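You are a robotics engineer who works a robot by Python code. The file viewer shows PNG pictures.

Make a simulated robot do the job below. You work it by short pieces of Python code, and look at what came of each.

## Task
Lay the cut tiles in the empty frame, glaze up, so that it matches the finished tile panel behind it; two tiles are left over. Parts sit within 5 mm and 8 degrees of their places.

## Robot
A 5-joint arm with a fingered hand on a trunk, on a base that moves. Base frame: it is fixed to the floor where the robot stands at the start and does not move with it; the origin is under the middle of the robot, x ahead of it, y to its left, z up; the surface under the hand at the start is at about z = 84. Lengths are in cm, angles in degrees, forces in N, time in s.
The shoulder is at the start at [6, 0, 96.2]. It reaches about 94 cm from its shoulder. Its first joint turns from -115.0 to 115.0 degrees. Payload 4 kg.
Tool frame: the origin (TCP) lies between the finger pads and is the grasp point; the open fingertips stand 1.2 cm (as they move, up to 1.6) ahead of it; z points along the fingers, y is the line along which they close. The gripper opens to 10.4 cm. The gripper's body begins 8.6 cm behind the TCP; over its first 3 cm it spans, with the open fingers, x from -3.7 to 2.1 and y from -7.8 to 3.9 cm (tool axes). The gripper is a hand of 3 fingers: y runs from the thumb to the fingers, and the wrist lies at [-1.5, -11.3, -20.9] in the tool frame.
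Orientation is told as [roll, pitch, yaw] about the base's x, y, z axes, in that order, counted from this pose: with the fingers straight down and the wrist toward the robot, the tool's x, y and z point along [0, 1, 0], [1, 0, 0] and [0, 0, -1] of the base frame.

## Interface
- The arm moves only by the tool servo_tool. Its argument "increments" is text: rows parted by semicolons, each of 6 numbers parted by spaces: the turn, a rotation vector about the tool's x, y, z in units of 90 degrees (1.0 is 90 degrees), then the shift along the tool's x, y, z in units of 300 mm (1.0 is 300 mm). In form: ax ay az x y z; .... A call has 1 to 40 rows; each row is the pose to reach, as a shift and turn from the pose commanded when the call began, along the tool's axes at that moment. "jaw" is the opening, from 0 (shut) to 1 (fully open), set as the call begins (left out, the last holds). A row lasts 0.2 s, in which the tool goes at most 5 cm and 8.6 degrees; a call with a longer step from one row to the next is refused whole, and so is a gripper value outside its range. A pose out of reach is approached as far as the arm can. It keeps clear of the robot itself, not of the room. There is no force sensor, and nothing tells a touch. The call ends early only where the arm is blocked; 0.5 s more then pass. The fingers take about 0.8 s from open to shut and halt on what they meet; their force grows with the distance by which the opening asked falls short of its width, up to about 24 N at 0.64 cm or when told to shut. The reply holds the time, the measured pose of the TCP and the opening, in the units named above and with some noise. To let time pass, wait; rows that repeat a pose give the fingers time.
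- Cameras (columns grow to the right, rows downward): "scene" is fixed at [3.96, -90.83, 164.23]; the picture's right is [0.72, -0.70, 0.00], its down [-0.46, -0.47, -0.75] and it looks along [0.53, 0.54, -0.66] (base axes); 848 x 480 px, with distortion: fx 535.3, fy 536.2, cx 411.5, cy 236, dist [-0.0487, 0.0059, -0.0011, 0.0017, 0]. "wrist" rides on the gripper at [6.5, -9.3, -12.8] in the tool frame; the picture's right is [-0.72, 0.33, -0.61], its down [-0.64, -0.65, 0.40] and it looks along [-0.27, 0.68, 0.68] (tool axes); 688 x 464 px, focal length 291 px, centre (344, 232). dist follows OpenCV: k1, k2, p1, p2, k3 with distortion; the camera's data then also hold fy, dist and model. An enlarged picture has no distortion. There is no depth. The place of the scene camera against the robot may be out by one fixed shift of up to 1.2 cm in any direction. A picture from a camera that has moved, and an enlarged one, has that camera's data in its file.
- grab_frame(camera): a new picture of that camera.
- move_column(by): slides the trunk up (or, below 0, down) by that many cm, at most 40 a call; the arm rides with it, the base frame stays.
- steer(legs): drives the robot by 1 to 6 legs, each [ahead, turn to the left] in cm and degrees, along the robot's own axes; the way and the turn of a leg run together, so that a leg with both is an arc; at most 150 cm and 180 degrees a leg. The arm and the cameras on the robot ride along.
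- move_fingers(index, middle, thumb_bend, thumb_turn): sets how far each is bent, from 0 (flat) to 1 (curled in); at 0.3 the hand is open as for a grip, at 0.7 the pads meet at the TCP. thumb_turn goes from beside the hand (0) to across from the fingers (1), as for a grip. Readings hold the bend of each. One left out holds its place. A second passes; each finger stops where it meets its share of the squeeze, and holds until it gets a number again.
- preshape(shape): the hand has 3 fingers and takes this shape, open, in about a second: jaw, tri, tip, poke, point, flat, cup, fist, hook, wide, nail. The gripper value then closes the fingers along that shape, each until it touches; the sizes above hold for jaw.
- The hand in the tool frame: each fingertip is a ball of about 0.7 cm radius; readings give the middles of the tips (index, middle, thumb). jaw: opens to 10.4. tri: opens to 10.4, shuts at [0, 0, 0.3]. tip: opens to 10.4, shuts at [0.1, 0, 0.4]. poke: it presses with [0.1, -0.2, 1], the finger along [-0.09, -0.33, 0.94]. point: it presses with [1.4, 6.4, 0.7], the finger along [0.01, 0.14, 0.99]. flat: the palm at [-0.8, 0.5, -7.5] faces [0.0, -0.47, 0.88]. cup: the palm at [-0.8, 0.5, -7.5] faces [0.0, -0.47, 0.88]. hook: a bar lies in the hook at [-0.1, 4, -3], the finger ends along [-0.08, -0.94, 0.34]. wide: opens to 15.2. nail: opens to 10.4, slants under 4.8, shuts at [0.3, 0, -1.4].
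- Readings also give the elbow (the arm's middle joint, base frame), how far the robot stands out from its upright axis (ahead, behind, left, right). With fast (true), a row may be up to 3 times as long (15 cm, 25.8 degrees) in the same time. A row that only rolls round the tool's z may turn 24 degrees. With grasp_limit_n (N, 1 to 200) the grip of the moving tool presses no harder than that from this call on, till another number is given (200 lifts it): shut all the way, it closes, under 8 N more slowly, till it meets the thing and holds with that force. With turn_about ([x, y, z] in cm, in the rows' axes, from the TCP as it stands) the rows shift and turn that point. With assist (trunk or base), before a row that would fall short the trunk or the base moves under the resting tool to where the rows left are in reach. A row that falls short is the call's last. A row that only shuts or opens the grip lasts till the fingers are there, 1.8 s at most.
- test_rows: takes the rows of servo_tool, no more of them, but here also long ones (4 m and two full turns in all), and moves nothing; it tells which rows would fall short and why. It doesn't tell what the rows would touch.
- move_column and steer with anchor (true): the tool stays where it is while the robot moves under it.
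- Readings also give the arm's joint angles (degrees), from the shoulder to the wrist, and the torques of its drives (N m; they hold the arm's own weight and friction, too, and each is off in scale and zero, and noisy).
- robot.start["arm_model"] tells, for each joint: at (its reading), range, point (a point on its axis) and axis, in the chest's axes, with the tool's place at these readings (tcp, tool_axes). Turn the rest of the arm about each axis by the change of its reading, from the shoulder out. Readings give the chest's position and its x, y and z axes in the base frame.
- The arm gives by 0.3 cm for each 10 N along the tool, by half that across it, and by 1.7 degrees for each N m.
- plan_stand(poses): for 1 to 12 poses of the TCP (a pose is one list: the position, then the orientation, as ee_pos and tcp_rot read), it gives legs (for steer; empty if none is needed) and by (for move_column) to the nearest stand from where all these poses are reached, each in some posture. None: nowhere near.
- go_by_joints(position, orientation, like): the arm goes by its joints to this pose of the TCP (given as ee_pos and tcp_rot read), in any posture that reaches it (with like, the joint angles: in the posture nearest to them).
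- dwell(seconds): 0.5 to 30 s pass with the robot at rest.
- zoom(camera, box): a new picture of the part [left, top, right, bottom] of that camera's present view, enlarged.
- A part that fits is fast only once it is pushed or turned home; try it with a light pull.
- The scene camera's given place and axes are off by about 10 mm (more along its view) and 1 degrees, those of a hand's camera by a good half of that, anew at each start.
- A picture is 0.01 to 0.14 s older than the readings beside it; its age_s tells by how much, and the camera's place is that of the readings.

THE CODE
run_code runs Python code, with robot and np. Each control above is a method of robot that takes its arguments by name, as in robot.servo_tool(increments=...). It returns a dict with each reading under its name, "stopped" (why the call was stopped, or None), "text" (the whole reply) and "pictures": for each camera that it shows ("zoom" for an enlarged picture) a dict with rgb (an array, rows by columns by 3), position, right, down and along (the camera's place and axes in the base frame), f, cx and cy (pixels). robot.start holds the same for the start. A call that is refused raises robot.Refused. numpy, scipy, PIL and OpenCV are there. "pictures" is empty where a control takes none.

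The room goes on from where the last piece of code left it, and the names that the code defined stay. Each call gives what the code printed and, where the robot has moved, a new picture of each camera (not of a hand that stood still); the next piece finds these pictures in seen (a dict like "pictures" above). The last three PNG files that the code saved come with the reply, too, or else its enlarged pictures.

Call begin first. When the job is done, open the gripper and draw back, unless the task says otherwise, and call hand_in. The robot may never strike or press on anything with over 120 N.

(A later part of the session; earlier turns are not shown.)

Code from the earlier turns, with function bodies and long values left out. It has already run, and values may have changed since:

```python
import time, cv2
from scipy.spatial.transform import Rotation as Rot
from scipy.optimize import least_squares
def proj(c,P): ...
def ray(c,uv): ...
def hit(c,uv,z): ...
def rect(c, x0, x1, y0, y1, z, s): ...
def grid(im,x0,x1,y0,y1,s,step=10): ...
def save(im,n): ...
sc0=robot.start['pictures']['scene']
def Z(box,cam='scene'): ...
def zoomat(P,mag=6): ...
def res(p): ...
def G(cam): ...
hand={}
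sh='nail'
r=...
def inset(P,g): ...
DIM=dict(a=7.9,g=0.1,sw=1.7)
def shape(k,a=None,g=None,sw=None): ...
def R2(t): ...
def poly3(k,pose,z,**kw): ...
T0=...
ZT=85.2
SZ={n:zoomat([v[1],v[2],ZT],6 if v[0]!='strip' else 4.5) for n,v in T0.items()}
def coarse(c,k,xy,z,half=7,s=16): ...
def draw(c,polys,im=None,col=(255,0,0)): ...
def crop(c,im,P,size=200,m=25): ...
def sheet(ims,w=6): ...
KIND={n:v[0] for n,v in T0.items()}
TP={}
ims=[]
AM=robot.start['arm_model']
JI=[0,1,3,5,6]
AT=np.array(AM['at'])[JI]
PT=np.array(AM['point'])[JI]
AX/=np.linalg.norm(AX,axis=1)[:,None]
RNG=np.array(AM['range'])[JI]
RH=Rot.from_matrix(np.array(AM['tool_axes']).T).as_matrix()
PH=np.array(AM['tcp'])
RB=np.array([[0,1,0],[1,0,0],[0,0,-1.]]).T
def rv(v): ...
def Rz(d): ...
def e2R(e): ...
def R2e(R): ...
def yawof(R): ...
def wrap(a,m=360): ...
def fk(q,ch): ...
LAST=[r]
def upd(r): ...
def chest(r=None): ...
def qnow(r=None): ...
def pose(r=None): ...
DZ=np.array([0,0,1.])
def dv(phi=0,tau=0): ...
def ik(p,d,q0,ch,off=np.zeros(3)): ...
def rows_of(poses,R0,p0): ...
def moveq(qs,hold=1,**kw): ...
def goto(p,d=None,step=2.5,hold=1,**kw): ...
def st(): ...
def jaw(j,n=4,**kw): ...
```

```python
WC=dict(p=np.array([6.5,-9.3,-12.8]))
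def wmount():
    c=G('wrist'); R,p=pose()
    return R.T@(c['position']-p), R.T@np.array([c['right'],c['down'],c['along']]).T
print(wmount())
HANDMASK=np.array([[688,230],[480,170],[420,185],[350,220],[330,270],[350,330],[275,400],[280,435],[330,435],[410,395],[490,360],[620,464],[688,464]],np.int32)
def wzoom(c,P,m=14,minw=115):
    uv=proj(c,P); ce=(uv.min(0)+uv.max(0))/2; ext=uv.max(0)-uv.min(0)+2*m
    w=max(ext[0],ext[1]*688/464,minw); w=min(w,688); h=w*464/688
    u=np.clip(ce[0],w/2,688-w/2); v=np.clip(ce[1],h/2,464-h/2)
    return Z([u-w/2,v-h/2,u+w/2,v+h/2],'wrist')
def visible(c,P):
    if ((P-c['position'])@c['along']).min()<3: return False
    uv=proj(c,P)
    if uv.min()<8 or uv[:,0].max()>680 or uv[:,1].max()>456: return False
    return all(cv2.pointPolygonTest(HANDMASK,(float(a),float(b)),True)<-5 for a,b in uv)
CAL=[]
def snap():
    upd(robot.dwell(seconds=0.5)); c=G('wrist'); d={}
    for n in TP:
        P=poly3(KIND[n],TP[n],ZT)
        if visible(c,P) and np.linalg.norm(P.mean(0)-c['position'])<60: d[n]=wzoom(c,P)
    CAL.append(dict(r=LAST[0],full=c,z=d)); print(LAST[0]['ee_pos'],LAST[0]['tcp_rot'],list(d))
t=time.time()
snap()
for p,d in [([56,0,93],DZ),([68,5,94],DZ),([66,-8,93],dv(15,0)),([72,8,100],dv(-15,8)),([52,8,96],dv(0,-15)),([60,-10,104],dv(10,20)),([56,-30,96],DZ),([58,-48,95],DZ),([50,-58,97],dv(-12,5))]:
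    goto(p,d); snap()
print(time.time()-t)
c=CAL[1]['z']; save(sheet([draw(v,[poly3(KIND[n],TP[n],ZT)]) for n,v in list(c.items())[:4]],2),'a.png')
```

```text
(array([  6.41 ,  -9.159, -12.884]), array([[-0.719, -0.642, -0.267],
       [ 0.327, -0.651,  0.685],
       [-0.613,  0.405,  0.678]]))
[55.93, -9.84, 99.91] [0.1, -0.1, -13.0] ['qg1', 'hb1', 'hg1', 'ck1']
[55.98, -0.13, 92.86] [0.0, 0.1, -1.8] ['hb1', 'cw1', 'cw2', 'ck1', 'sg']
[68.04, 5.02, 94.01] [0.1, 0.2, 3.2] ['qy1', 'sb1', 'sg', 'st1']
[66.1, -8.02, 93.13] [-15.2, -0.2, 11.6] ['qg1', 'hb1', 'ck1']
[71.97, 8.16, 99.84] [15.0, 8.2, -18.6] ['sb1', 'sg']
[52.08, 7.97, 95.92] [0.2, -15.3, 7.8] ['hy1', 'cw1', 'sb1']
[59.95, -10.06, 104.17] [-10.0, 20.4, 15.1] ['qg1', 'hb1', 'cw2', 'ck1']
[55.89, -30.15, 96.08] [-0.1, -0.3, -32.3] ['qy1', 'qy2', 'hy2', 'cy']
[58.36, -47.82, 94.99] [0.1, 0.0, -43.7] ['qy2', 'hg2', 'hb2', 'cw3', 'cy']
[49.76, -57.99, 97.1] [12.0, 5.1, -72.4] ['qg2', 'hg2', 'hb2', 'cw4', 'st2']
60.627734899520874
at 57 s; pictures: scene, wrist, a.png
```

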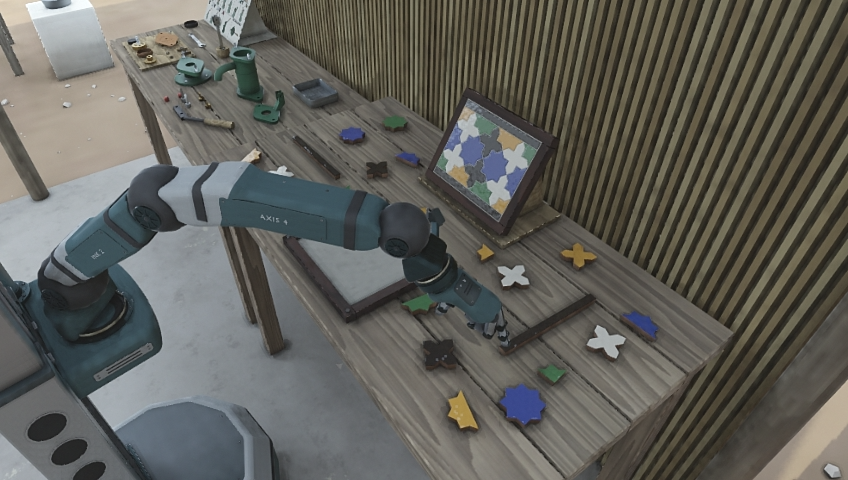

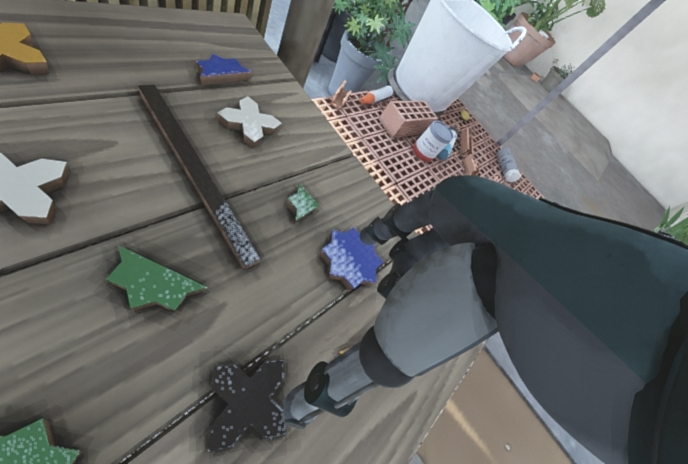

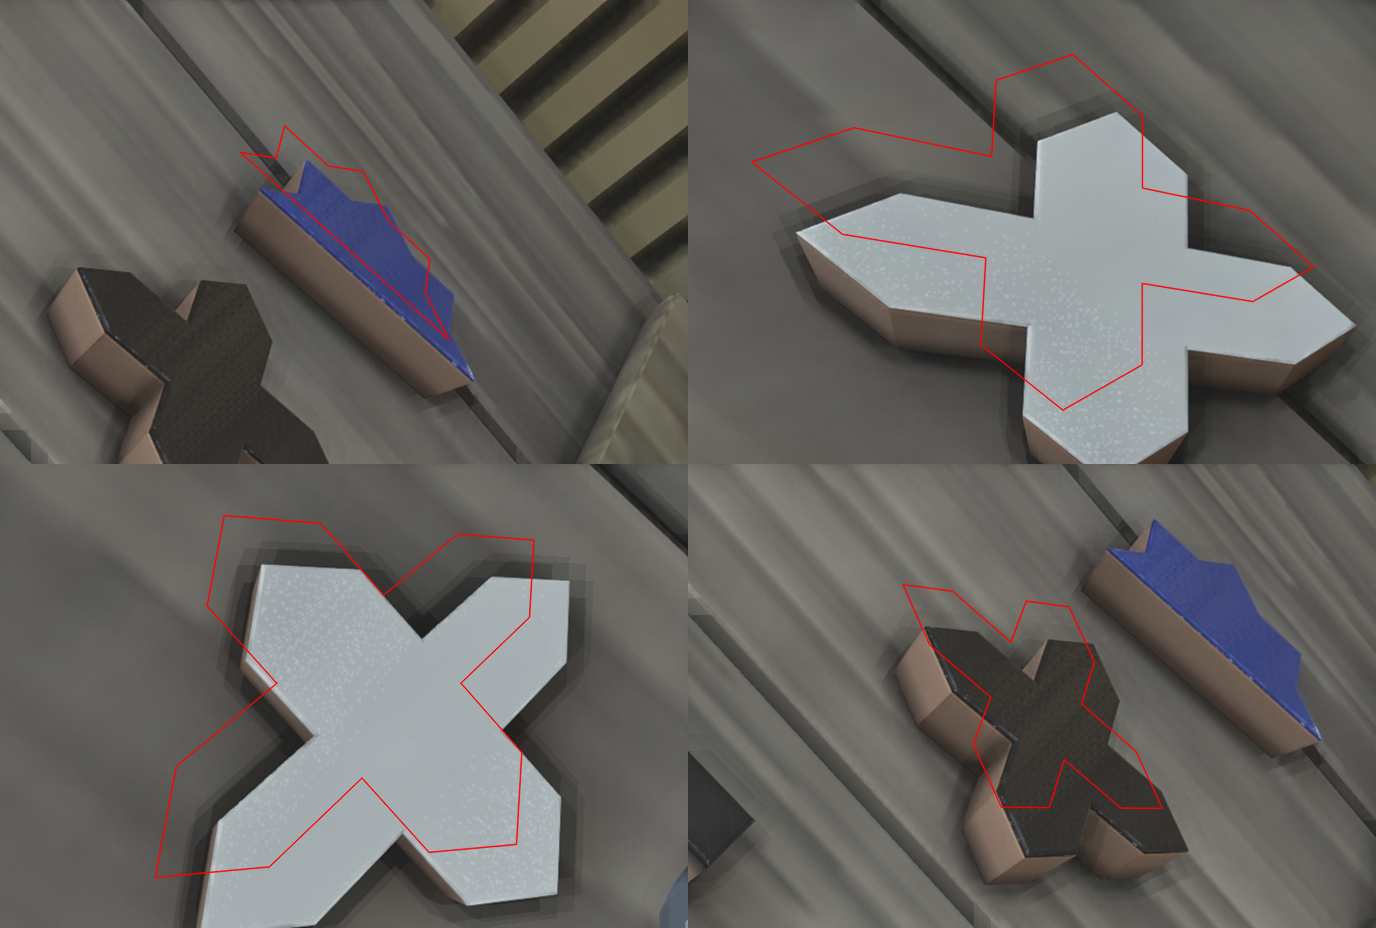

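```python
def labim(c,sig=1.0):
    key='lab%g'%sig
    if key not in c:
        l=cv2.cvtColor(c['rgb'].astype(np.float32)/255,cv2.COLOR_RGB2LAB); l[...,1:]*=1.6
        c[key]=cv2.GaussianBlur(l,(0,0),sig)
    return c[key]
def samples(P,ds=0.2,mg=0.15):
    I=[];Tt=[]
    for i in range(len(P)):
        L=np.linalg.norm(P[(i+1)%len(P)]-P[i]); n=max(2,int((L-2*mg)/ds))
        t=np.linspace(mg/L,1-mg/L,n); I+=[i]*n; Tt+=list(t)
    return np.array(I),np.array(Tt)
def edges(c,P,w,ok=None,ds=0.2,thr=1.2):
    I,Tt=samples(P,ds); A=P[I]; B=P[(I+1)%len(P)]; X=A+(B-A)*Tt[:,None]
    u=proj(c,X); t=proj(c,B)-proj(c,A); t/=np.linalg.norm(t,axis=1)[:,None]; n=np.c_[-t[:,1],t[:,0]]
    s=np.arange(-w,w+.01,.5); L=labim(c); acc=0
    for o in (-1.5,0,1.5):
        Q=(u[:,None]+n[:,None]*s[None,:,None]+t[:,None]*o).astype(np.float32)
        acc=acc+cv2.remap(L,Q[...,0],Q[...,1],cv2.INTER_LINEAR,borderMode=cv2.BORDER_REPLICATE)/3
    g=np.linalg.norm(acc[:,2:]-acc[:,:-2],axis=-1); s=s[1:-1]
    k=np.argmax(g*np.exp(-0.7*(s/w)**2),1); ar=np.arange(len(k)); good=(k>0)&(k<len(s)-1); k=np.clip(k,1,len(s)-2)
    a,b,cc=g[ar,k-1],g[ar,k],g[ar,k+1]; d=np.clip(0.5*(a-cc)/np.minimum(a-2*b+cc,-1e-6),-1,1)
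    obs=u+n*(s[k]+d*.5)[:,None]; H,W=L.shape[:2]
    good&=(b>thr)&(obs[:,0]>3)&(obs[:,0]<W-3)&(obs[:,1]>3)&(obs[:,1]<H-3)
    if ok is not None: good&=ok(X,I)
    return I[good],obs[good]
def eres(c,P,I,obs):
    U=proj(c,P); a=U[I]; t=U[(I+1)%len(P)]-a; t/=np.linalg.norm(t,axis=1)[:,None]
    return (obs[:,0]-a[:,0])*-t[:,1]+(obs[:,1]-a[:,1])*t[:,0]
def pxcm(c,P): return c['f']/((P.mean(0)-c['position'])@c['along'])
def fit2(c,k,p0,z,ws=(0.35,0.2,0.1,0.07),ok=None):
    p=np.array(p0,float)
    for w in ws:
        P=poly3(k,p,z); s=pxcm(c,P); I,obs=edges(c,P,max(2.5,w*s),ok)
        so=least_squares(lambda x:eres(c,poly3(k,x,z),I,obs)/s,p,loss='cauchy',f_scale=w/4,x_scale=[1,1,15]); p=so.x
    return p,I,obs,np.median(np.abs(so.fun))
COL={}
for n in TP:
    P=poly3(KIND[n],TP[n],ZT); u,v=proj(SZ[n],P.mean(0)).astype(int); COL[n]=np.median(SZ[n]['rgb'][v-3:v+4,u-3:u+4].reshape(-1,3),0)
def shiftsearch(c,k,p0,z,rad=2.2,angs=(0,),s=14):
    half=(13 if k=='strip' else 4.5)+rad; P0=shape(k); best=None
    cen=poly3(k,p0,z).mean(0)
    x0,x1,y0,y1=cen[0]-half,cen[0]+half,cen[1]-half,cen[1]+half
    im=rect(c,x0,x1,y0,y1,z,s); l=cv2.cvtColor(im.astype(np.float32)/255,cv2.COLOR_RGB2LAB); l[...,1:]*=2; l=cv2.GaussianBlur(l,(0,0),1.0)
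    gx=cv2.Sobel(l,-1,1,0); gy=cv2.Sobel(l,-1,0,1); valid=cv2.erode((im.sum(-1)>0).astype(np.uint8),np.ones((9,9)))
    J=np.stack([(gx*gx).sum(-1)-(gy*gy).sum(-1),2*(gx*gy).sum(-1)],-1); m=np.sqrt(np.sqrt((J**2).sum(-1)))+1e-6
    J=(J/m[...,None]**2*np.minimum(m,60)[...,None]*valid[...,None]).astype(np.float32)
    hs=int((half-rad)*s)
    for da in angs:
        P=(P0-P0.mean(0))@R2(p0[2]+da).T; U=np.c_[hs-P[:,1]*s,hs-P[:,0]*s]-.5; tm=np.zeros((2*hs,2*hs,2),np.float32)
        for i in range(len(U)):
            a,b=U[i],U[(i+1)%len(U)]; an=np.arctan2(*(b-a)[::-1])+np.pi/2
            cv2.line(tm,tuple(np.round(a*16).astype(int).tolist()),tuple(np.round(b*16).astype(int).tolist()),(np.cos(2*an),np.sin(2*an)),1,8,4)
        r=cv2.matchTemplate(J,tm,cv2.TM_CCORR); _,mx,_,loc=cv2.minMaxLoc(r)
        if best is None or mx>best[0]:
            best=(mx,np.r_[np.array([x1-(loc[1]+hs)/s,y1-(loc[0]+hs)/s])-R2(p0[2]+da)@P0.mean(0),p0[2]+da])
    return best[1]
OBS=[]; ims=[]
for n in TP:
    p,I,obs,e=fit2(SZ[n],KIND[n],TP[n],ZT,ws=(.2,.12,.1)); TP[n]=p; OBS.append((-1,n,SZ[n],I,obs))
for i,cl in enumerate(CAL):
    R,p=pose(cl['r']); c=cl['full']; print(R.T@(c['position']-p), R.T@c['along'])
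    for n,c in cl['z'].items():
        p=shiftsearch(c,KIND[n],TP[n],ZT,angs=(-3,0,3)); p,I,obs,e=fit2(c,KIND[n],p,ZT,ws=(.2,.12,.1))
        OBS.append((i,n,c,I,obs)); P=poly3(KIND[n],p,ZT); ims.append(crop(c,draw(c,[P]),P,150)); print('   ',n,p-TP[n],'%.3f'%e)
save(sheet(ims,8),'a.png')
```

```text
[  6.413  -9.15  -12.885] [-0.267  0.685  0.678]
    qg1 [-0.409 -0.963  0.06 ] 0.003
    hb1 [-0.49  -0.629  0.511] 0.003
    hg1 [-0.094 -0.429  0.214] 0.015
    ck1 [-0.482 -0.825  0.919] 0.018
[  6.364  -9.217 -12.894] [-0.27   0.684  0.677]
    hb1 [-0.614 -0.674  0.152] 0.005
    cw1 [-0.534 -1.169 -1.614] 0.019
    cw2 [-0.327 -0.991  1.118] 0.022
    ck1 [-0.582 -0.81   0.376] 0.009
    sg [-0.448 -1.124 -2.624] 0.008
[  6.507  -9.077 -12.737] [-0.269  0.684  0.679]
    qy1 [-0.156 -0.447  0.501] 0.013
    sb1 [-0.873 -1.239  0.337] 0.006
    sg [-0.842 -1.084 -2.807] 0.010
    st1 [-0.405 -0.695  0.905] 0.020
[  6.653  -9.199 -12.566] [-0.267  0.686  0.677]
    qg1 [-0.087 -0.971  0.078] 0.005
    hb1 [-0.206 -0.619  0.307] 0.003
    ck1 [-0.189 -0.807  0.708] 0.016
[  6.505  -9.211 -12.677] [-0.267  0.686  0.677]
    sb1 [-1.106 -0.943  0.321] 0.034
    sg [-1.183 -0.783 -2.78 ] 0.032
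[  6.559  -9.202 -12.8  ] [-0.27   0.682  0.679]
    hy1 [-0.508 -1.191  0.027] 0.003
    cw1 [-0.297 -0.895 -1.737] 0.060
    sb1 [-0.731 -0.978  0.279] 0.010
[  6.412  -9.096 -12.896] [-0.266  0.685  0.678]
    qg1 [-0.006 -0.882  0.033] 0.002
    hb1 [-0.047 -0.509  0.242] 0.004
    cw2 [-0.049 -0.823  2.458] 0.004
    ck1 [-0.044 -0.718  0.644] 0.019
[  6.595  -9.323 -12.621] [-0.271  0.684  0.677]
    qy1 [-0.82  -0.715  0.695] 0.004
    qy2 [-0.338 -0.481 -0.004] 0.005
    hy2 [-0.136 -0.421  0.365] 0.011
    cy [-0.305 -0.328 -1.101] 0.045
[  6.473  -9.374 -12.619] [-0.27   0.684  0.678]
    qy2 [-0.524 -0.513  0.231] 0.007
    hg2 [-0.604 -0.499 -0.231] 0.006
    hb2 [-0.258 -0.236  0.721] 0.015
    cw3 [-0.631 -0.353 -1.598] 0.022
    cy [-0.513 -0.262  0.035] 0.050
[  6.654  -9.164 -12.632] [-0.268  0.685  0.677]
    qg2 [-0.268 -0.269  0.163] 0.005
    hg2 [-0.489 -0.371  0.104] 0.009
    hb2 [-0.309 -0.136  0.715] 0.021
    cw4 [-0.26  -0.258  2.303] 0.029
    st2 [-0.476 -0.26   0.03 ] 0.015
at 57 s; pictures: a.png
```

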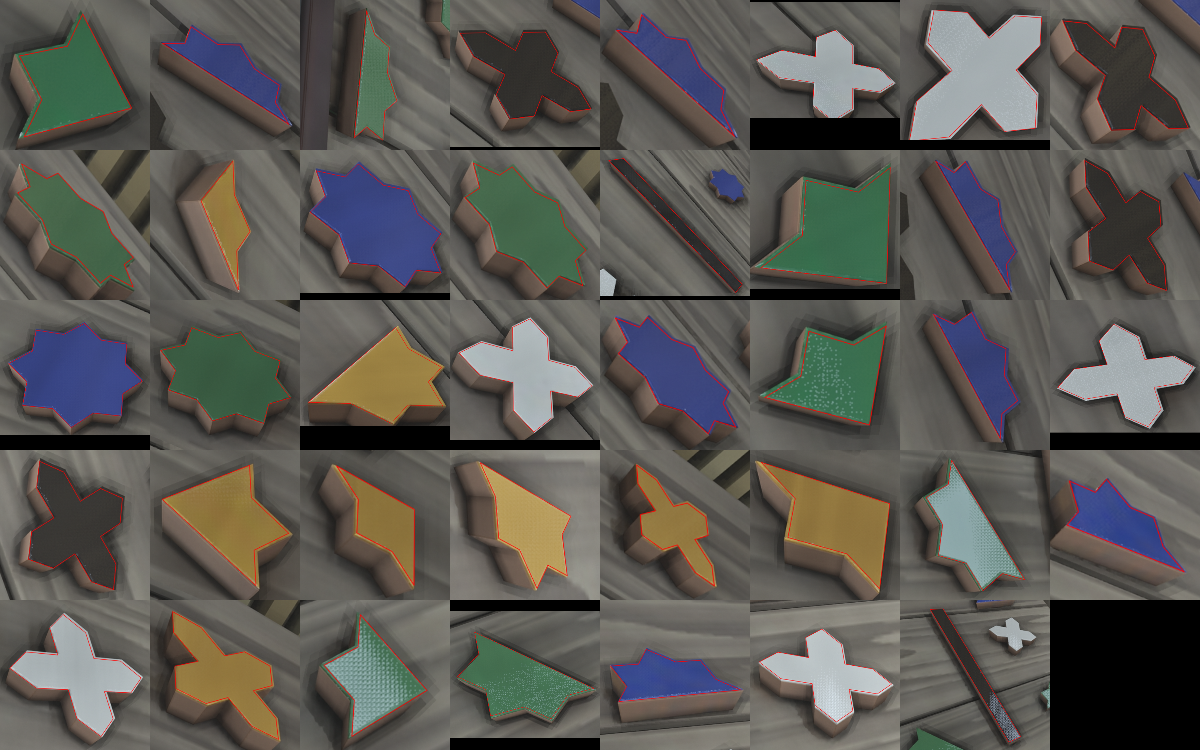

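```python
def corr(c,x):
    R=np.array([c['right'],c['down'],c['along']]).T; U,_,Vt=np.linalg.svd(R); R=U@Vt
    d=dict(c); d['position']=c['position']+R@x[:3]; Rn=R@cv2.Rodrigues(np.radians(np.asarray(x[3:6],float)))[0]
    d['right'],d['down'],d['along']=Rn.T; return d
NM=list(TP)
def unpack(x):
    return dict(sc=x[:6],wr=x[6:12],z=x[12],a=x[13],g=x[14],sw=x[15],tp=dict(zip(NM,x[16:16+66].reshape(-1,3))),v=x[82:].reshape(-1,6))
def camof(u,i,c): return corr(c,u['sc']) if i<0 else corr(c,u['wr']+u['v'][i])
def bres(x):
    u=unpack(x); out=[]
    for i,n,c,I,obs in OBS:
        P=poly3(KIND[n],u['tp'][n],u['z'],a=u['a'],g=u['g'],sw=u['sw']); cc=camof(u,i,c)
        e=eres(cc,P,I,obs)/pxcm(cc,P)/0.015
        out.append(np.sign(e)*np.sqrt(np.log1p(e*e))*0.4)
    out+=[u['sc']/[1,1,1.5,1,1,1],u['wr']/0.6,(u['v']/[.05,.05,.05,.1,.1,.1]).ravel()]
    return np.concatenate(out)
from scipy.sparse import lil_matrix
def bundle(x):
    m=sum(len(o[3]) for o in OBS); S=np.zeros((m+12+len(x)-82,len(x)),bool); k=0
    for i,n,c,I,obs in OBS:
        s=slice(k,k+len(I)); k+=len(I); S[s,12:16]=1; j=16+3*NM.index(n); S[s,j:j+3]=1
        if i<0: S[s,:6]=1
        else: S[s,6:12]=1; S[s,82+6*i:88+6*i]=1
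    for a,j in enumerate(list(range(12))+list(range(82,len(x)))): S[k+a,j]=1
    from scipy.optimize._numdiff import approx_derivative,group_columns
    from scipy.sparse import csc_matrix
    S=csc_matrix(S); gr=group_columns(S)
    jac=lambda x:approx_derivative(bres,x,method='2-point',abs_step=1e-5,sparsity=(S,gr)).toarray()
    return least_squares(bres,x,jac=jac,x_scale='jac',max_nfev=25)
# first a plain pass on outline points
_b=bres
def bres(x):
    u=unpack(x); out=[]
    for i,n,c,I,obs in OBS:
        P=poly3(KIND[n],u['tp'][n],u['z'],a=u['a'],g=u['g'],sw=u['sw']); cc=camof(u,i,c)
        out.append(eres(cc,P,I,obs)/pxcm(cc,P)/0.06)
    return np.concatenate(out+[u['sc']/[1,1,1.5,1,1,1],u['wr']/0.6,(u['v']/[.05,.05,.05,.1,.1,.1]).ravel()])
t=time.time()
x=np.r_[np.zeros(12),ZT,7.9,.06,1.7,np.concatenate([TP[n] for n in NM]),np.zeros(6*len(CAL))]
x=bundle(x).x; bres=_b
for w in (0.12,0.07):
    u=unpack(x); new=[]
    for i,n,c,I,obs in OBS:
        P=poly3(KIND[n],u['tp'][n],u['z'],a=u['a'],g=u['g'],sw=u['sw']); labim(c); cc=camof(u,i,c)
        new.append((i,n,c)+edges(cc,P,max(3,w*pxcm(cc,P)),ds=0.3))
    OBS=new; so=bundle(x); x=so.x; u=unpack(x)
    print(time.time()-t,so.cost,{k:u[k] for k in ['sc','wr','z','a','g','sw']})
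print(u['v']); print(np.sqrt(np.diag(np.linalg.inv(so.jac.T@so.jac)))[:19])
ims=[]
for i,n,c,I,obs in OBS[22:]:
    P=poly3(KIND[n],u['tp'][n],u['z'],a=u['a'],g=u['g'],sw=u['sw']); cc=camof(u,i,c); ims.append(crop(cc,draw(cc,[P]),P,150))
save(sheet(ims,8),'a.png')
```

```text
40.06437063217163 188.95096230012362 {'sc': array([ 0.352, -1.07 , -0.598, -0.45 , -0.141, -0.167]), 'wr': array([-0.215, -0.82 , -0.544, -0.37 , -0.087, -0.081]), 'z': np.float64(85.40898060320737), 'a': np.float64(8.00984245706112), 'g': np.float64(0.05342664186597368), 'sw': np.float64(1.7155459034638558)}
71.37552237510681 186.01875585707148 {'sc': array([ 0.356, -1.07 , -0.591, -0.449, -0.144, -0.167]), 'wr': array([-0.208, -0.819, -0.549, -0.372, -0.091, -0.082]), 'z': np.float64(85.41577235236372), 'a': np.float64(8.008508158446652), 'g': np.float64(0.053184624541124596), 'sw': np.float64(1.7159662295359641)}
[[-0.042 -0.02  -0.044 -0.074 -0.057  0.041]
 [-0.07  -0.077  0.013  0.053 -0.049  0.004]
 [-0.006 -0.01   0.021 -0.007 -0.022  0.036]
 [ 0.027  0.008 -0.021 -0.016  0.049  0.004]
 [ 0.052  0.019 -0.032 -0.009  0.097 -0.001]
 [-0.015  0.065 -0.019 -0.004  0.111 -0.05 ]
 [-0.027  0.046  0.011 -0.067 -0.003 -0.059]
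 [ 0.057 -0.066  0.067  0.059 -0.046  0.057]
 [ 0.026 -0.068  0.05   0.074 -0.006  0.009]
 [-0.004  0.097 -0.05  -0.019 -0.077 -0.043]]
[0.11  0.102 0.137 0.021 0.054 0.049 0.073 0.065 0.106 0.057 0.05  0.06  0.116 0.014 0.002 0.006 0.08  0.074 0.208]
at 57 s; pictures: a.png
```

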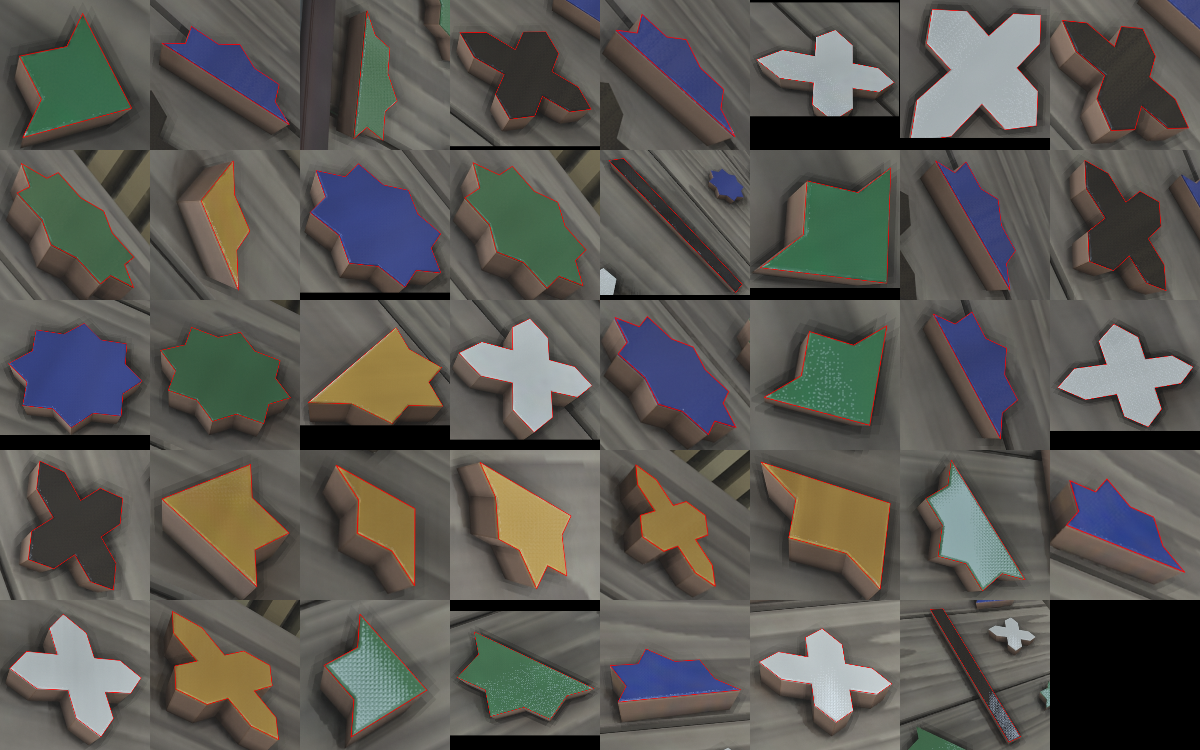

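```python
CX=dict(scene=u['sc'].copy(),wrist=u['wr'].copy()); ZT=float(u['z']); DIM.update(a=float(u['a']),g=float(u['g']),sw=float(u['sw'])); TP={n:u['tp'][n].copy() for n in NM}; XB=x.copy()
def CS(c): return corr(c,CX['scene'])
def CW(c): return corr(c,CX['wrist'])
sc1=CS(sc0)
def zoomat(P,mag=6):
    u,v=proj(sc1,P); w=848/mag/2; h=480/mag/2
    u=min(max(u,w),848-w); v=min(max(v,h),480-h)
    return CS(Z([u-w,v-h,u+w,v+h]))
FV=[]
for p,d in [([48,-42,98],DZ),([46,-30,100],DZ),([52,-33,93],dv(0,-10))]:
    goto(p,d); upd(robot.dwell(seconds=0.5)); FV.append((LAST[0],CW(G('wrist')),CW(Z([0,60,420,464],'wrist'))))
goto([50,15,100],DZ)
fs=zoomat([55.5,-21.5,85.5],4.3)
print({n:TP[n].round(2).tolist() for n in TP})
save(fs['rgb'],'a.png'); save(np.hstack([FV[0][2]['rgb'],FV[2][2]['rgb']]),'b.png')
```

```text
{'qg1': [66.85, -4.01, 48.86], 'qy1': [74.28, -19.11, 233.45], 'qy2': [76.22, -42.52, 80.79], 'qg2': [58.31, -70.56, 357.81], 'hy1': [57.78, 29.34, 204.96], 'hb1': [87.37, -2.55, 277.6], 'hg1': [55.27, -39.97, 164.11], 'hg2': [61.61, -53.83, 22.56], 'hy2': [44.06, -63.69, 64.44], 'hb2': [80.16, -74.53, 263.95], 'cw1': [59.24, 15.54, 39.41], 'cw2': [51.87, 3.14, 74.13], 'ck1': [79.34, 0.05, 6.25], 'cw3': [73.8, -49.48, 5.62], 'cw4': [72.7, -72.15, 56.57], 'ck2': [48.67, -52.23, 5.29], 'cy': [89.05, -55.48, 35.96], 'sb1': [85.56, 18.05, 10.09], 'sb2': [51.23, -69.21, 40.75], 'sg': [98.99, 14.53, -0.82], 'st1': [71.35, 16.52, 82.86], 'st2': [69.15, -62.03, 169.12]}
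at 68 s; pictures: scene, wrist, a.png, b.png
```

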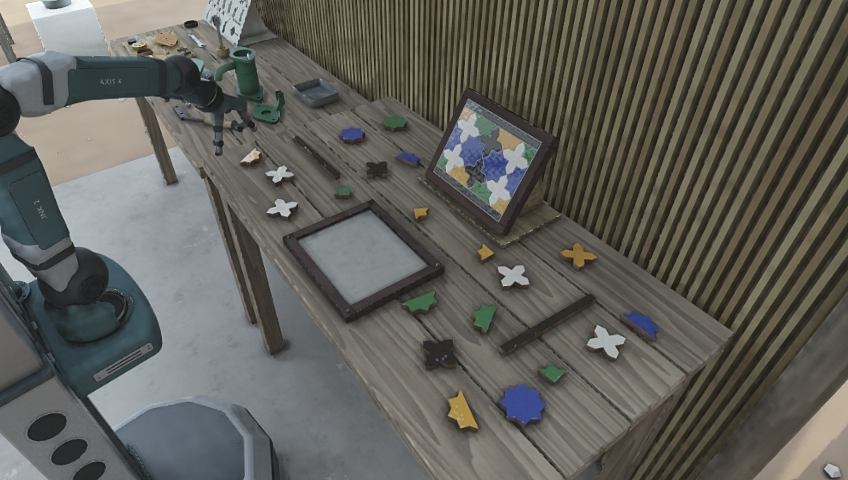

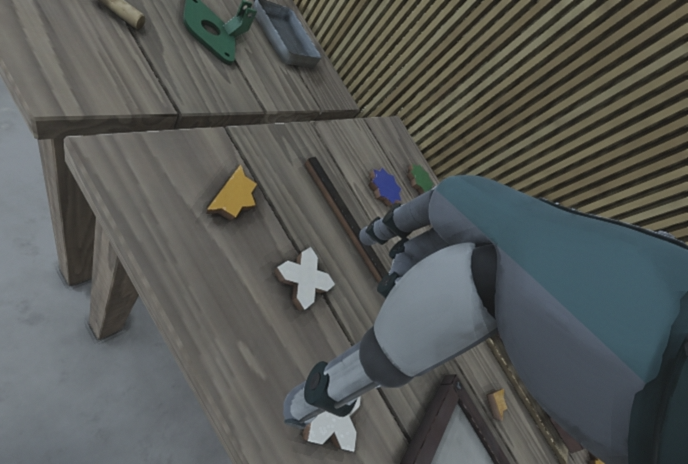

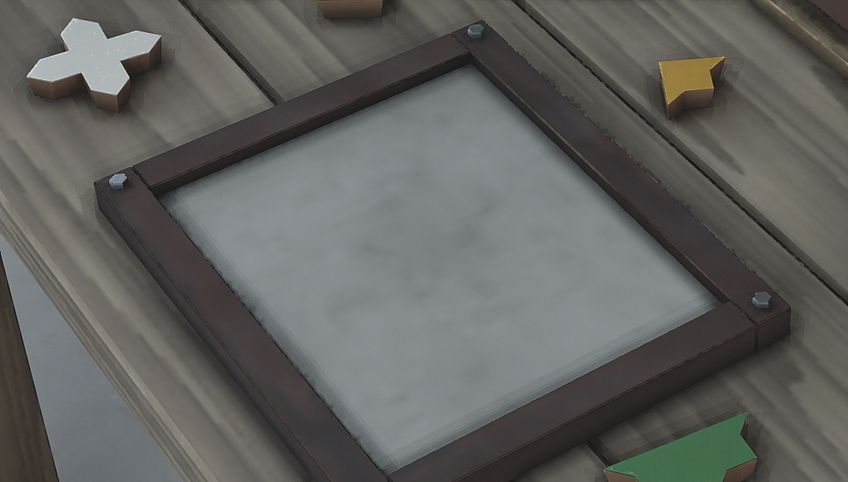

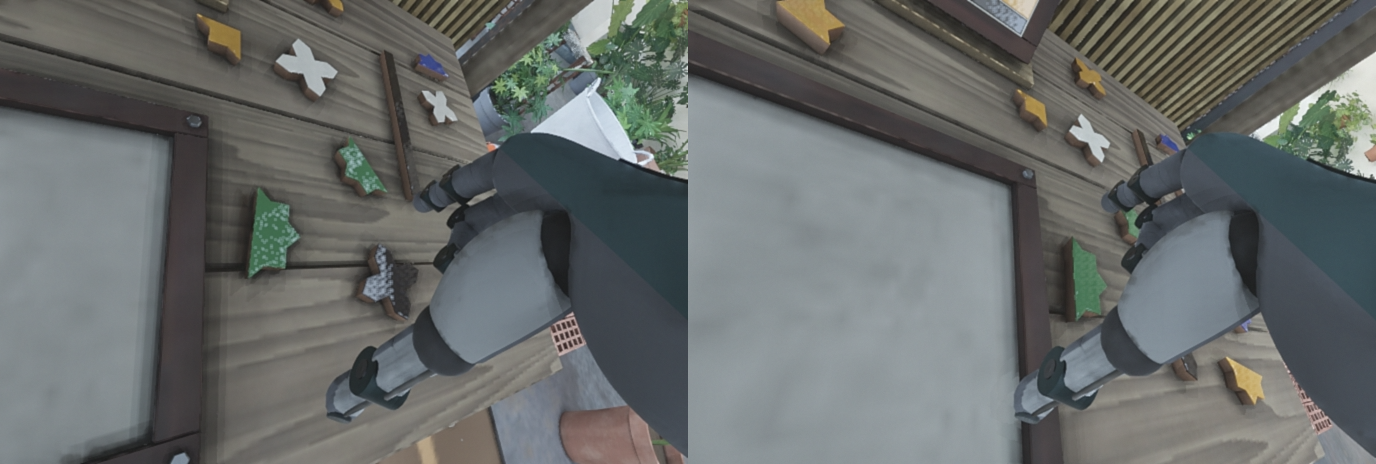

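```python
def frect(f,z,e=0):
    W,H=f[3]/2+e,f[4]/2+e
    P=np.array([(W,-H),(W,H),(-W,H),(-W,-H)])@R2(f[2]).T+f[:2]; return np.c_[P,np.full(4,z)]
def facing(c,P):
    # for each edge of the CCW polygon: True if the camera lies on its inner side
    t=np.roll(P,-1,0)-P; d=c['position']-P; return t[:,0]*d[:,1]-t[:,1]*d[:,0]>0
def handok(c,full):
    def ok(X,I):
        uv=proj(full,X); return np.array([cv2.pointPolygonTest(HANDMASK,(float(a),float(b)),True)<-4 for a,b in uv])&(((X-c['position'])@c['along'])>3)
    return ok
cor=[hit(fs,[471,63],84.9),hit(fs,[161,193],84.9)]; print(cor)
f=np.array([55.6,-21.9,-97.7,24.2,19.8,84.8,86.0])
fz=[zoomat(P,6) for P in frect(f,85.5,-3)]
FW=[(CW(cl['full']),CW(cl['full'])) for cl in CAL]
goto([58,-22,99],dv(0,10)); upd(robot.dwell(seconds=0.5)); c=CW(G('wrist')); FV.append((LAST[0],c,CW(Z([0,160,450,464],'wrist'))))
goto([47,-22,96],dv(0,0)); upd(robot.dwell(seconds=0.5)); c=CW(G('wrist')); FV.append((LAST[0],c,CW(Z([0,80,450,384],'wrist'))))
goto([50,15,100],DZ)
views=[(c,None) for c in fz]+[(v[2],handok(v[2],v[1])) for v in FV]
for w in (0.8,0.4,0.2,0.1):
    O=[]
    for c,ok in views:
        fa=facing(c,frect(f,f[5]))
        for b in (True,False):
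            P=frect(f,f[5] if b else f[6])
            I,obs=edges(c,P,max(3,w*pxcm(c,P)),lambda X,I:(fa[I]==b)&(ok(X,I) if ok else True),ds=0.4,thr=3)
            O.append((c,b,I,obs))
    so=least_squares(lambda f:np.concatenate([eres(c,frect(f,f[5] if b else f[6]),I,obs)/pxcm(c,frect(f,85)) for c,b,I,obs in O]),f,loss='cauchy',f_scale=w/3); f=so.x; print(f,np.median(abs(so.fun)))
ims=[cv2.resize(draw(c,[frect(f,f[5]),frect(f,f[6])]),(688,420)) for c,ok in views]
save(sheet(ims[:4],2),'a.png'); save(sheet(ims[5:9],2),'b.png')
```

```text
[array([ 67.072, -11.502,  84.9  ]), array([48.18 , -8.507, 84.9  ])]
[ 55.494 -22.027 -98.213  24.014  19.521  85.108  85.543] 0.058469156367490276
[ 55.476 -22.044 -98.317  24.131  19.65   85.03   85.664] 0.03570544290195529
[ 55.456 -22.064 -98.421  24.26   19.767  84.953  85.792] 0.01853501159164519
[ 55.449 -22.078 -98.448  24.308  19.798  84.933  85.839] 0.013624914897563734
at 78 s; pictures: scene, wrist, a.png, b.png
```

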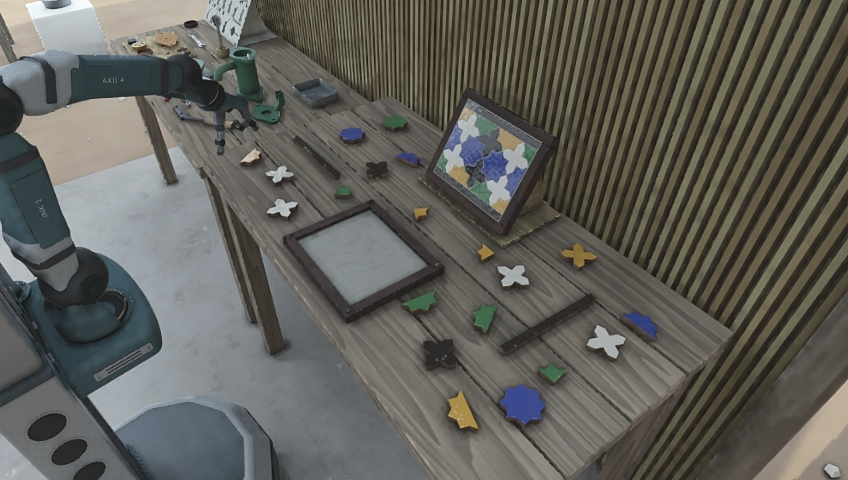

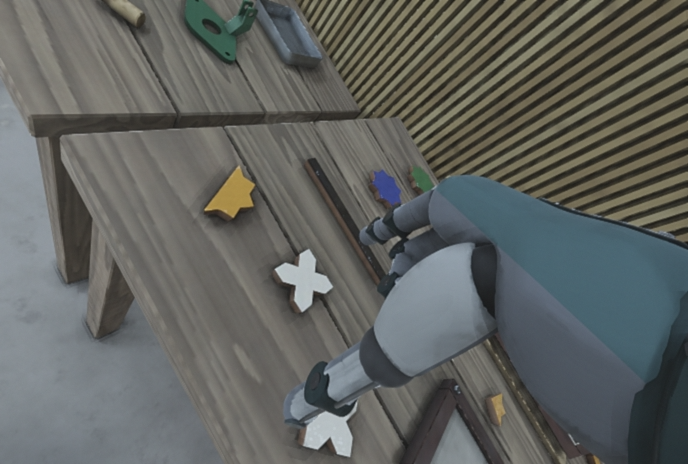

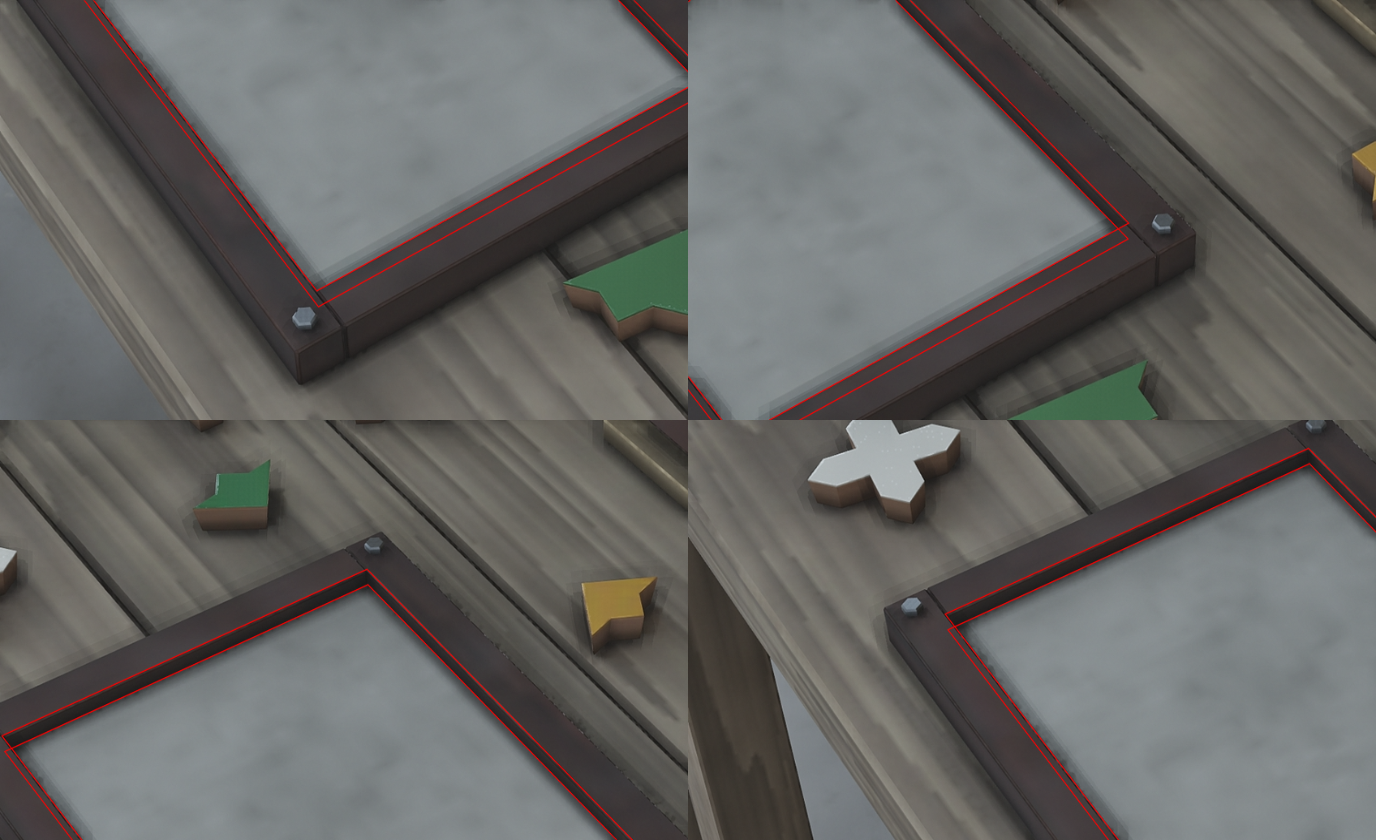

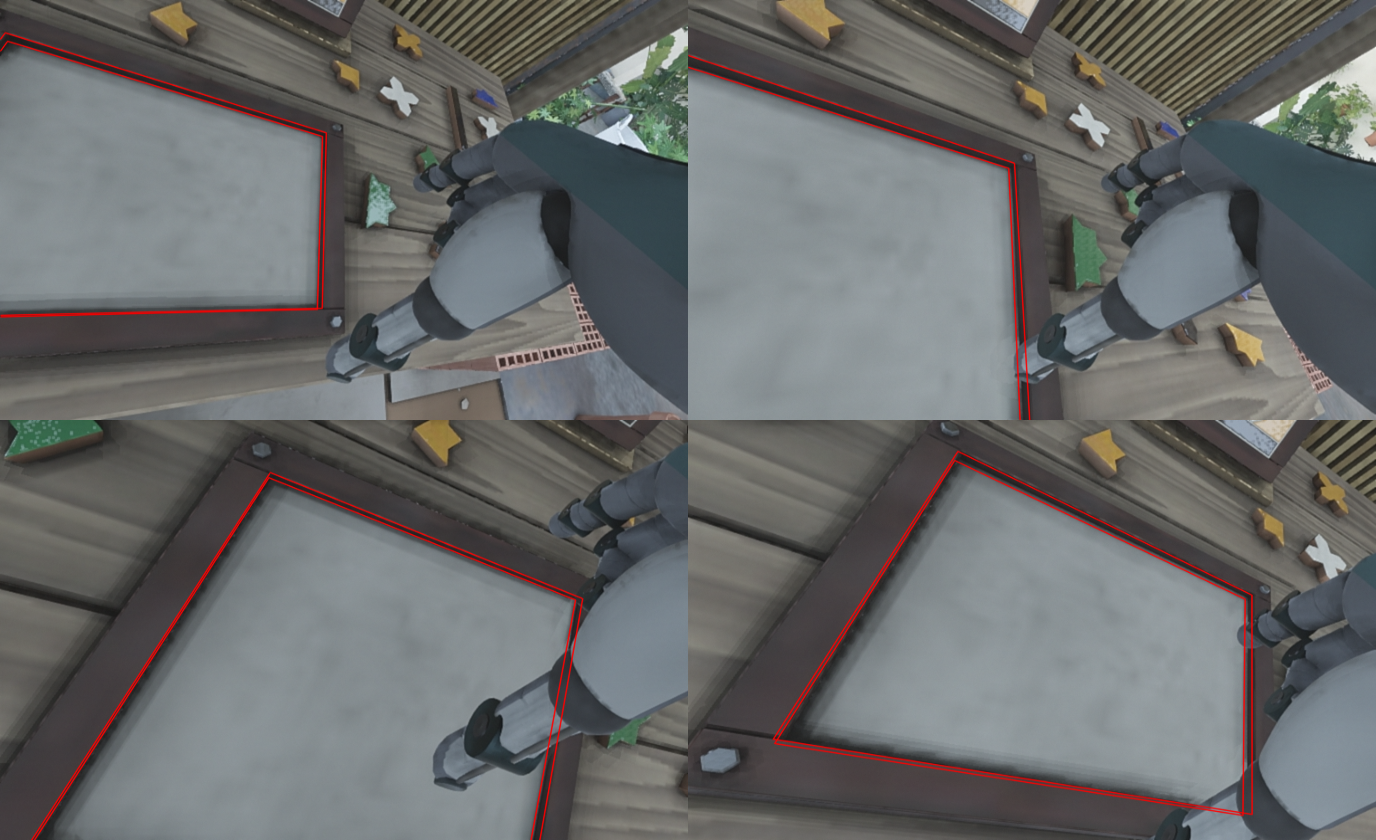

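```python
def boost(im,lo=15,hi=110):
    return np.clip((im.astype(np.float32)-lo)/(hi-lo)*255,0,255).astype(np.uint8)
def zc(c,P,half,size,polys=(),b=None):
    u,v=proj(c,P); k=size/2/half; d=dict(c); d['f']=c['f']*k; d['cx']=(c['cx']-u)*k+size/2; d['cy']=(c['cy']-v)*k+size/2
    M=np.array([[k,0,size/2-u*k],[0,k,size/2-v*k]]); im=cv2.warpAffine(c['rgb'],M,(size,size),flags=cv2.INTER_CUBIC)
    d={a:b_ for a,b_ in d.items() if not a.startswith('lab')}
    d['rgb']=boost(im,*b) if b else im
    return draw(d,polys) if len(polys) else d['rgb'],d
CZ=[zc(c,P,100,600,b=(15,110)) for c,P in zip(fz,frect(f,85.6,0.8))]
save(sheet([a for a,b in CZ],2),'a.png')
# thickness from the lower edges in the wrist views
th=[]
for i,n,c,I,obs in OBS[22:]:
    cc=camof(u,i,c); h=1.2
    for w in (.3,.15):
        P=poly3(KIND[n],TP[n],ZT-h); fa=~facing(cc,P); I,obs=edges(cc,P,w*pxcm(cc,P)*.6,lambda X,I:fa[I])
        h=least_squares(lambda h:eres(cc,poly3(KIND[n],TP[n],ZT-h[0]),I,obs),[h],loss='cauchy').x[0]
    th.append(h)
print(np.round(th,2),np.median(th))
```

```text
[0.98 1.23 1.28 1.15 1.34 1.17 0.4  1.24 1.31 1.27 1.18 1.29 0.9  0.73 1.24 1.19 0.92 1.17 1.24 1.21 1.32 0.74 1.2  0.04 1.05 1.23 1.24 1.28 1.34 1.17 1.14
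 1.25 1.18 1.27 0.81 0.82 1.26 1.21 0.9 ] 1.196799043348993
at 78 s; pictures: a.png
```

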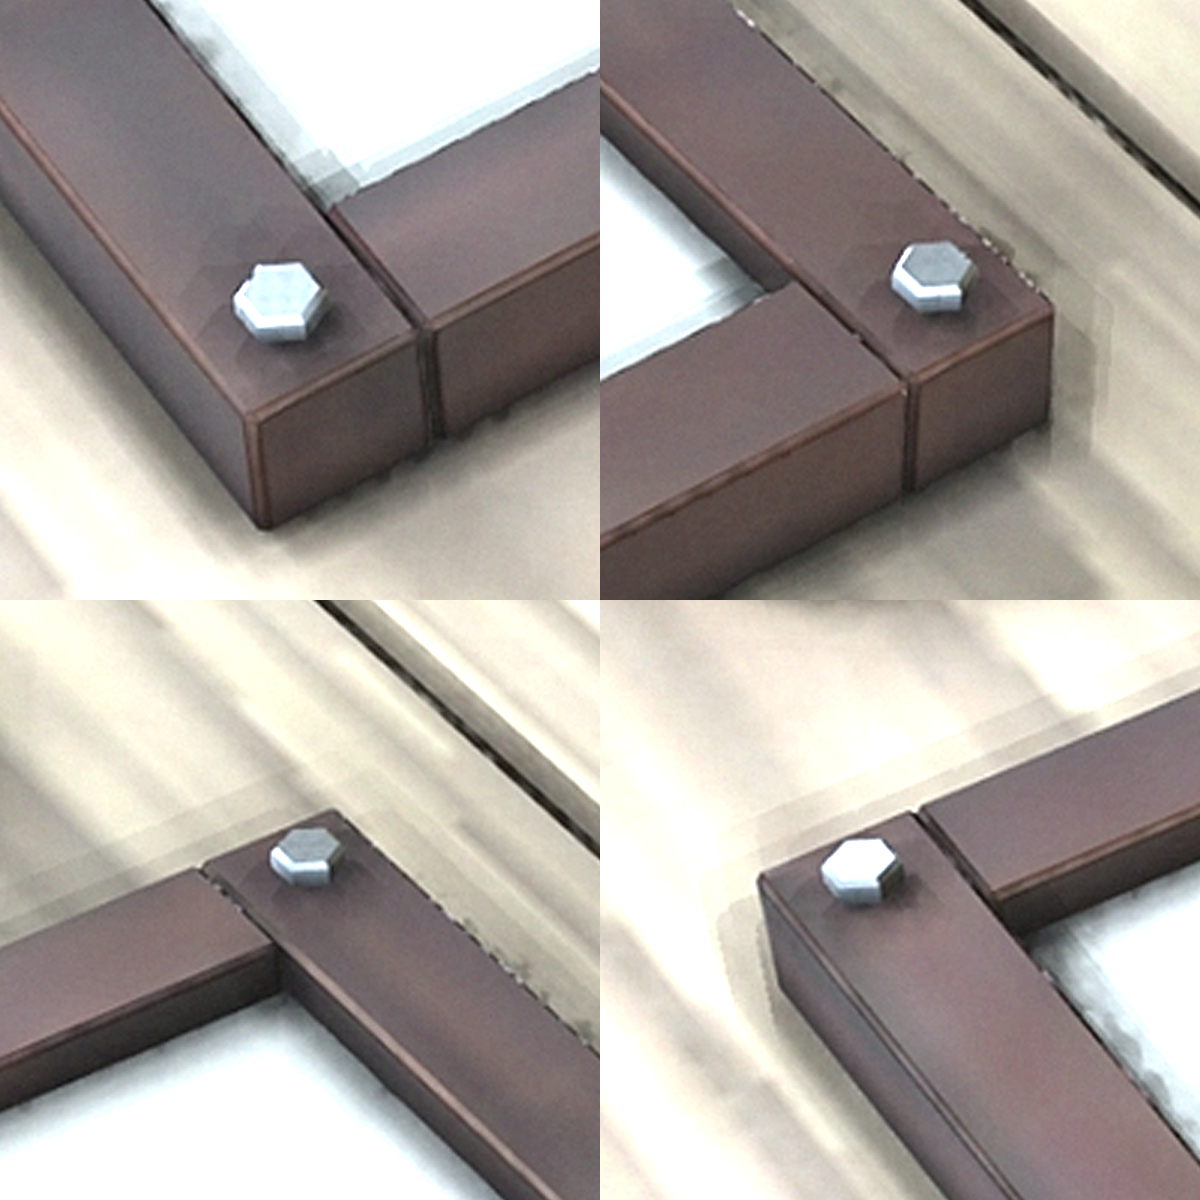

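```python
cams=[b for a,b in CZ]
bolt=[(280,288),(333,265),(305,251),(260,261)]; otop=[(252,421),(455,308),(330,205),(157,280)]; itop=[(328,208),(197,281),(277,342),(397,299)]
obot={0:(262,534),1:(451,426)}
ZTAB=ZT-1.25
def fr(p):
    f=p[:5]; bw,zf,zb,eb=p[5:9]; o=[]
    for i,c in enumerate(cams):
        o+=[proj(c,frect(f,zb,eb)[i])-bolt[i],(proj(c,frect(f,zf,bw)[i])-otop[i])*.6,(proj(c,frect(f,zf,0)[i])-itop[i])*.5]
        if i in obot: o.append(proj(c,frect(f,ZTAB,bw)[i])-obot[i])
    return np.concatenate(o)
so=least_squares(fr,np.r_[f[:5],2.4,86,86.3,1.2]); print(so.x,so.fun.round(1)); FP=so.x.copy()
print([hit(cams[2],[283,393],z) for z in (84.7,84.9,85.1)],frect(FP,0)[2])
ims=[]
for r_,c,cz in FV[1:]:
    for P in frect(FP,FP[7],FP[8]):
        uv=proj(cz,P)
        if (P-cz['position'])@cz['along']>3 and 10<uv[0]<678 and 10<uv[1]<454:
            ring=P+0.45*np.c_[np.cos(np.arange(12)*np.pi/6),np.sin(np.arange(12)*np.pi/6),np.zeros(12)]
            ims.append(zc(cz,P,45,300,[ring,frect(FP,FP[6]),frect(FP,FP[6],FP[5])],b=(15,120))[0])
save(sheet(ims,4),'a.png')
```

```text
[ 55.231 -22.343 -98.5    24.034  19.612   2.174  86.072  86.525   1.134] [ 1.5  1.3 -1.4  0.4 -2.9 -1.4  2.   2.2 -0.9  1.4  0.4  0.5 -0.9 -1.5 -2.1 -2.6  0.7 -3.5  0.9  1.8  1.8  2.8  2.2 -0.  -1.2 -3.  -3.   1.7]
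[array([ 67.168, -11.31 ,  84.7  ]), array([ 67.012, -11.507,  84.9  ]), array([ 66.857, -11.705,  85.1  ])] [ 66.705 -11.908   0.   ]
at 78 s; pictures: a.png
```

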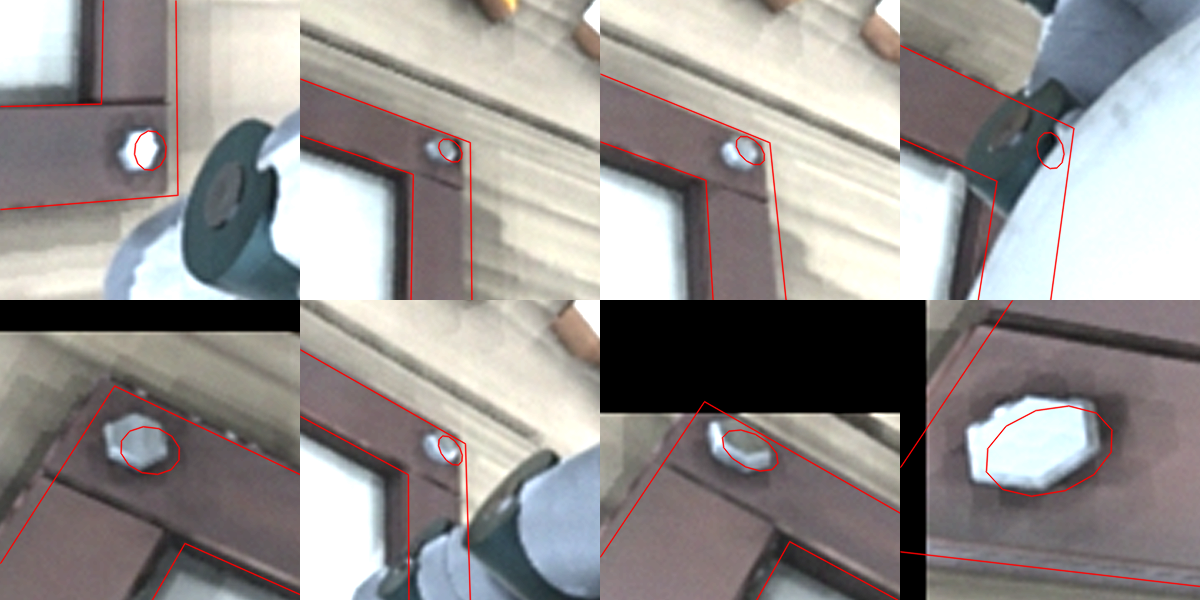

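```python
WB=[]
for r_,c,cz in FV[1:]:
    for i,P in enumerate(frect(FP,FP[7],FP[8])):
        uv=proj(cz,P)
        if (P-cz['position'])@cz['along']>3 and 10<uv[0]<678 and 10<uv[1]<454: WB.append((i,zc(cz,P,45,300)[1]))
wb={0:(144,150),1:(143,148),2:(142,151),4:(136,141),5:(144,147),6:(142,144),7:(131,142)}
def fr(p):
    f=p[:5]; bw,zf,zb,eb,zt=p[5:10]; o=[]
    for i,c in enumerate(cams):
        o+=[proj(c,frect(f,zb,eb)[i])-bolt[i],(proj(c,frect(f,zf,bw)[i])-otop[i])*.6,(proj(c,frect(f,zf,0)[i])-itop[i])*.5]
        if i in obot: o.append(proj(c,frect(f,zt,bw)[i])-obot[i])
    for k,uv in wb.items():
        i,c=WB[k]; P=frect(f,zb,eb)[i]; o.append((proj(c,P)-uv)/pxcm(c,P[None])*25)
    return np.concatenate(o)
so=least_squares(fr,np.r_[FP,84]); print(so.x,so.fun.round(1)); FP=so.x.copy()
print([hit(cams[2],[283,393],z) for z in (84.5,84.7,84.9,85.1)],frect(FP,0)[2])
ims=[draw(c,[frect(FP,FP[6]),frect(FP,FP[6],FP[5]),frect(FP,84.8)],boost(c['rgb'],15,120)) for i,c in WB]
save(sheet(ims,4),'a.png')
save(sheet([draw(c,[frect(FP,FP[6]),frect(FP,FP[6],FP[5]),frect(FP,84.8)]) for c in cams],2),'b.png')
```

```text
[ 55.337 -22.199 -98.503  24.088  19.651   2.179  85.906  86.363   1.139  83.997] [ 1.4  1.4 -1.4  0.5 -2.9 -1.4  2.   2.2 -0.6  1.4  0.4  0.6 -0.9 -1.4 -2.1 -2.6  0.6 -3.9  0.8  1.8  1.7  2.8  1.8 -0.4 -1.3 -3.  -3.   1.6 -1.1 -1.2  1.1
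  0.6  0.1 -1.6  2.1  1.1 -1.1  0.5 -1.4  1.3  0.   0.3]
[array([ 67.323, -11.113,  84.5  ]), array([ 67.168, -11.31 ,  84.7  ]), array([ 67.012, -11.507,  84.9  ]), array([ 66.857, -11.705,  85.1  ])] [ 66.836 -11.74    0.   ]
at 78 s; pictures: a.png, b.png
```

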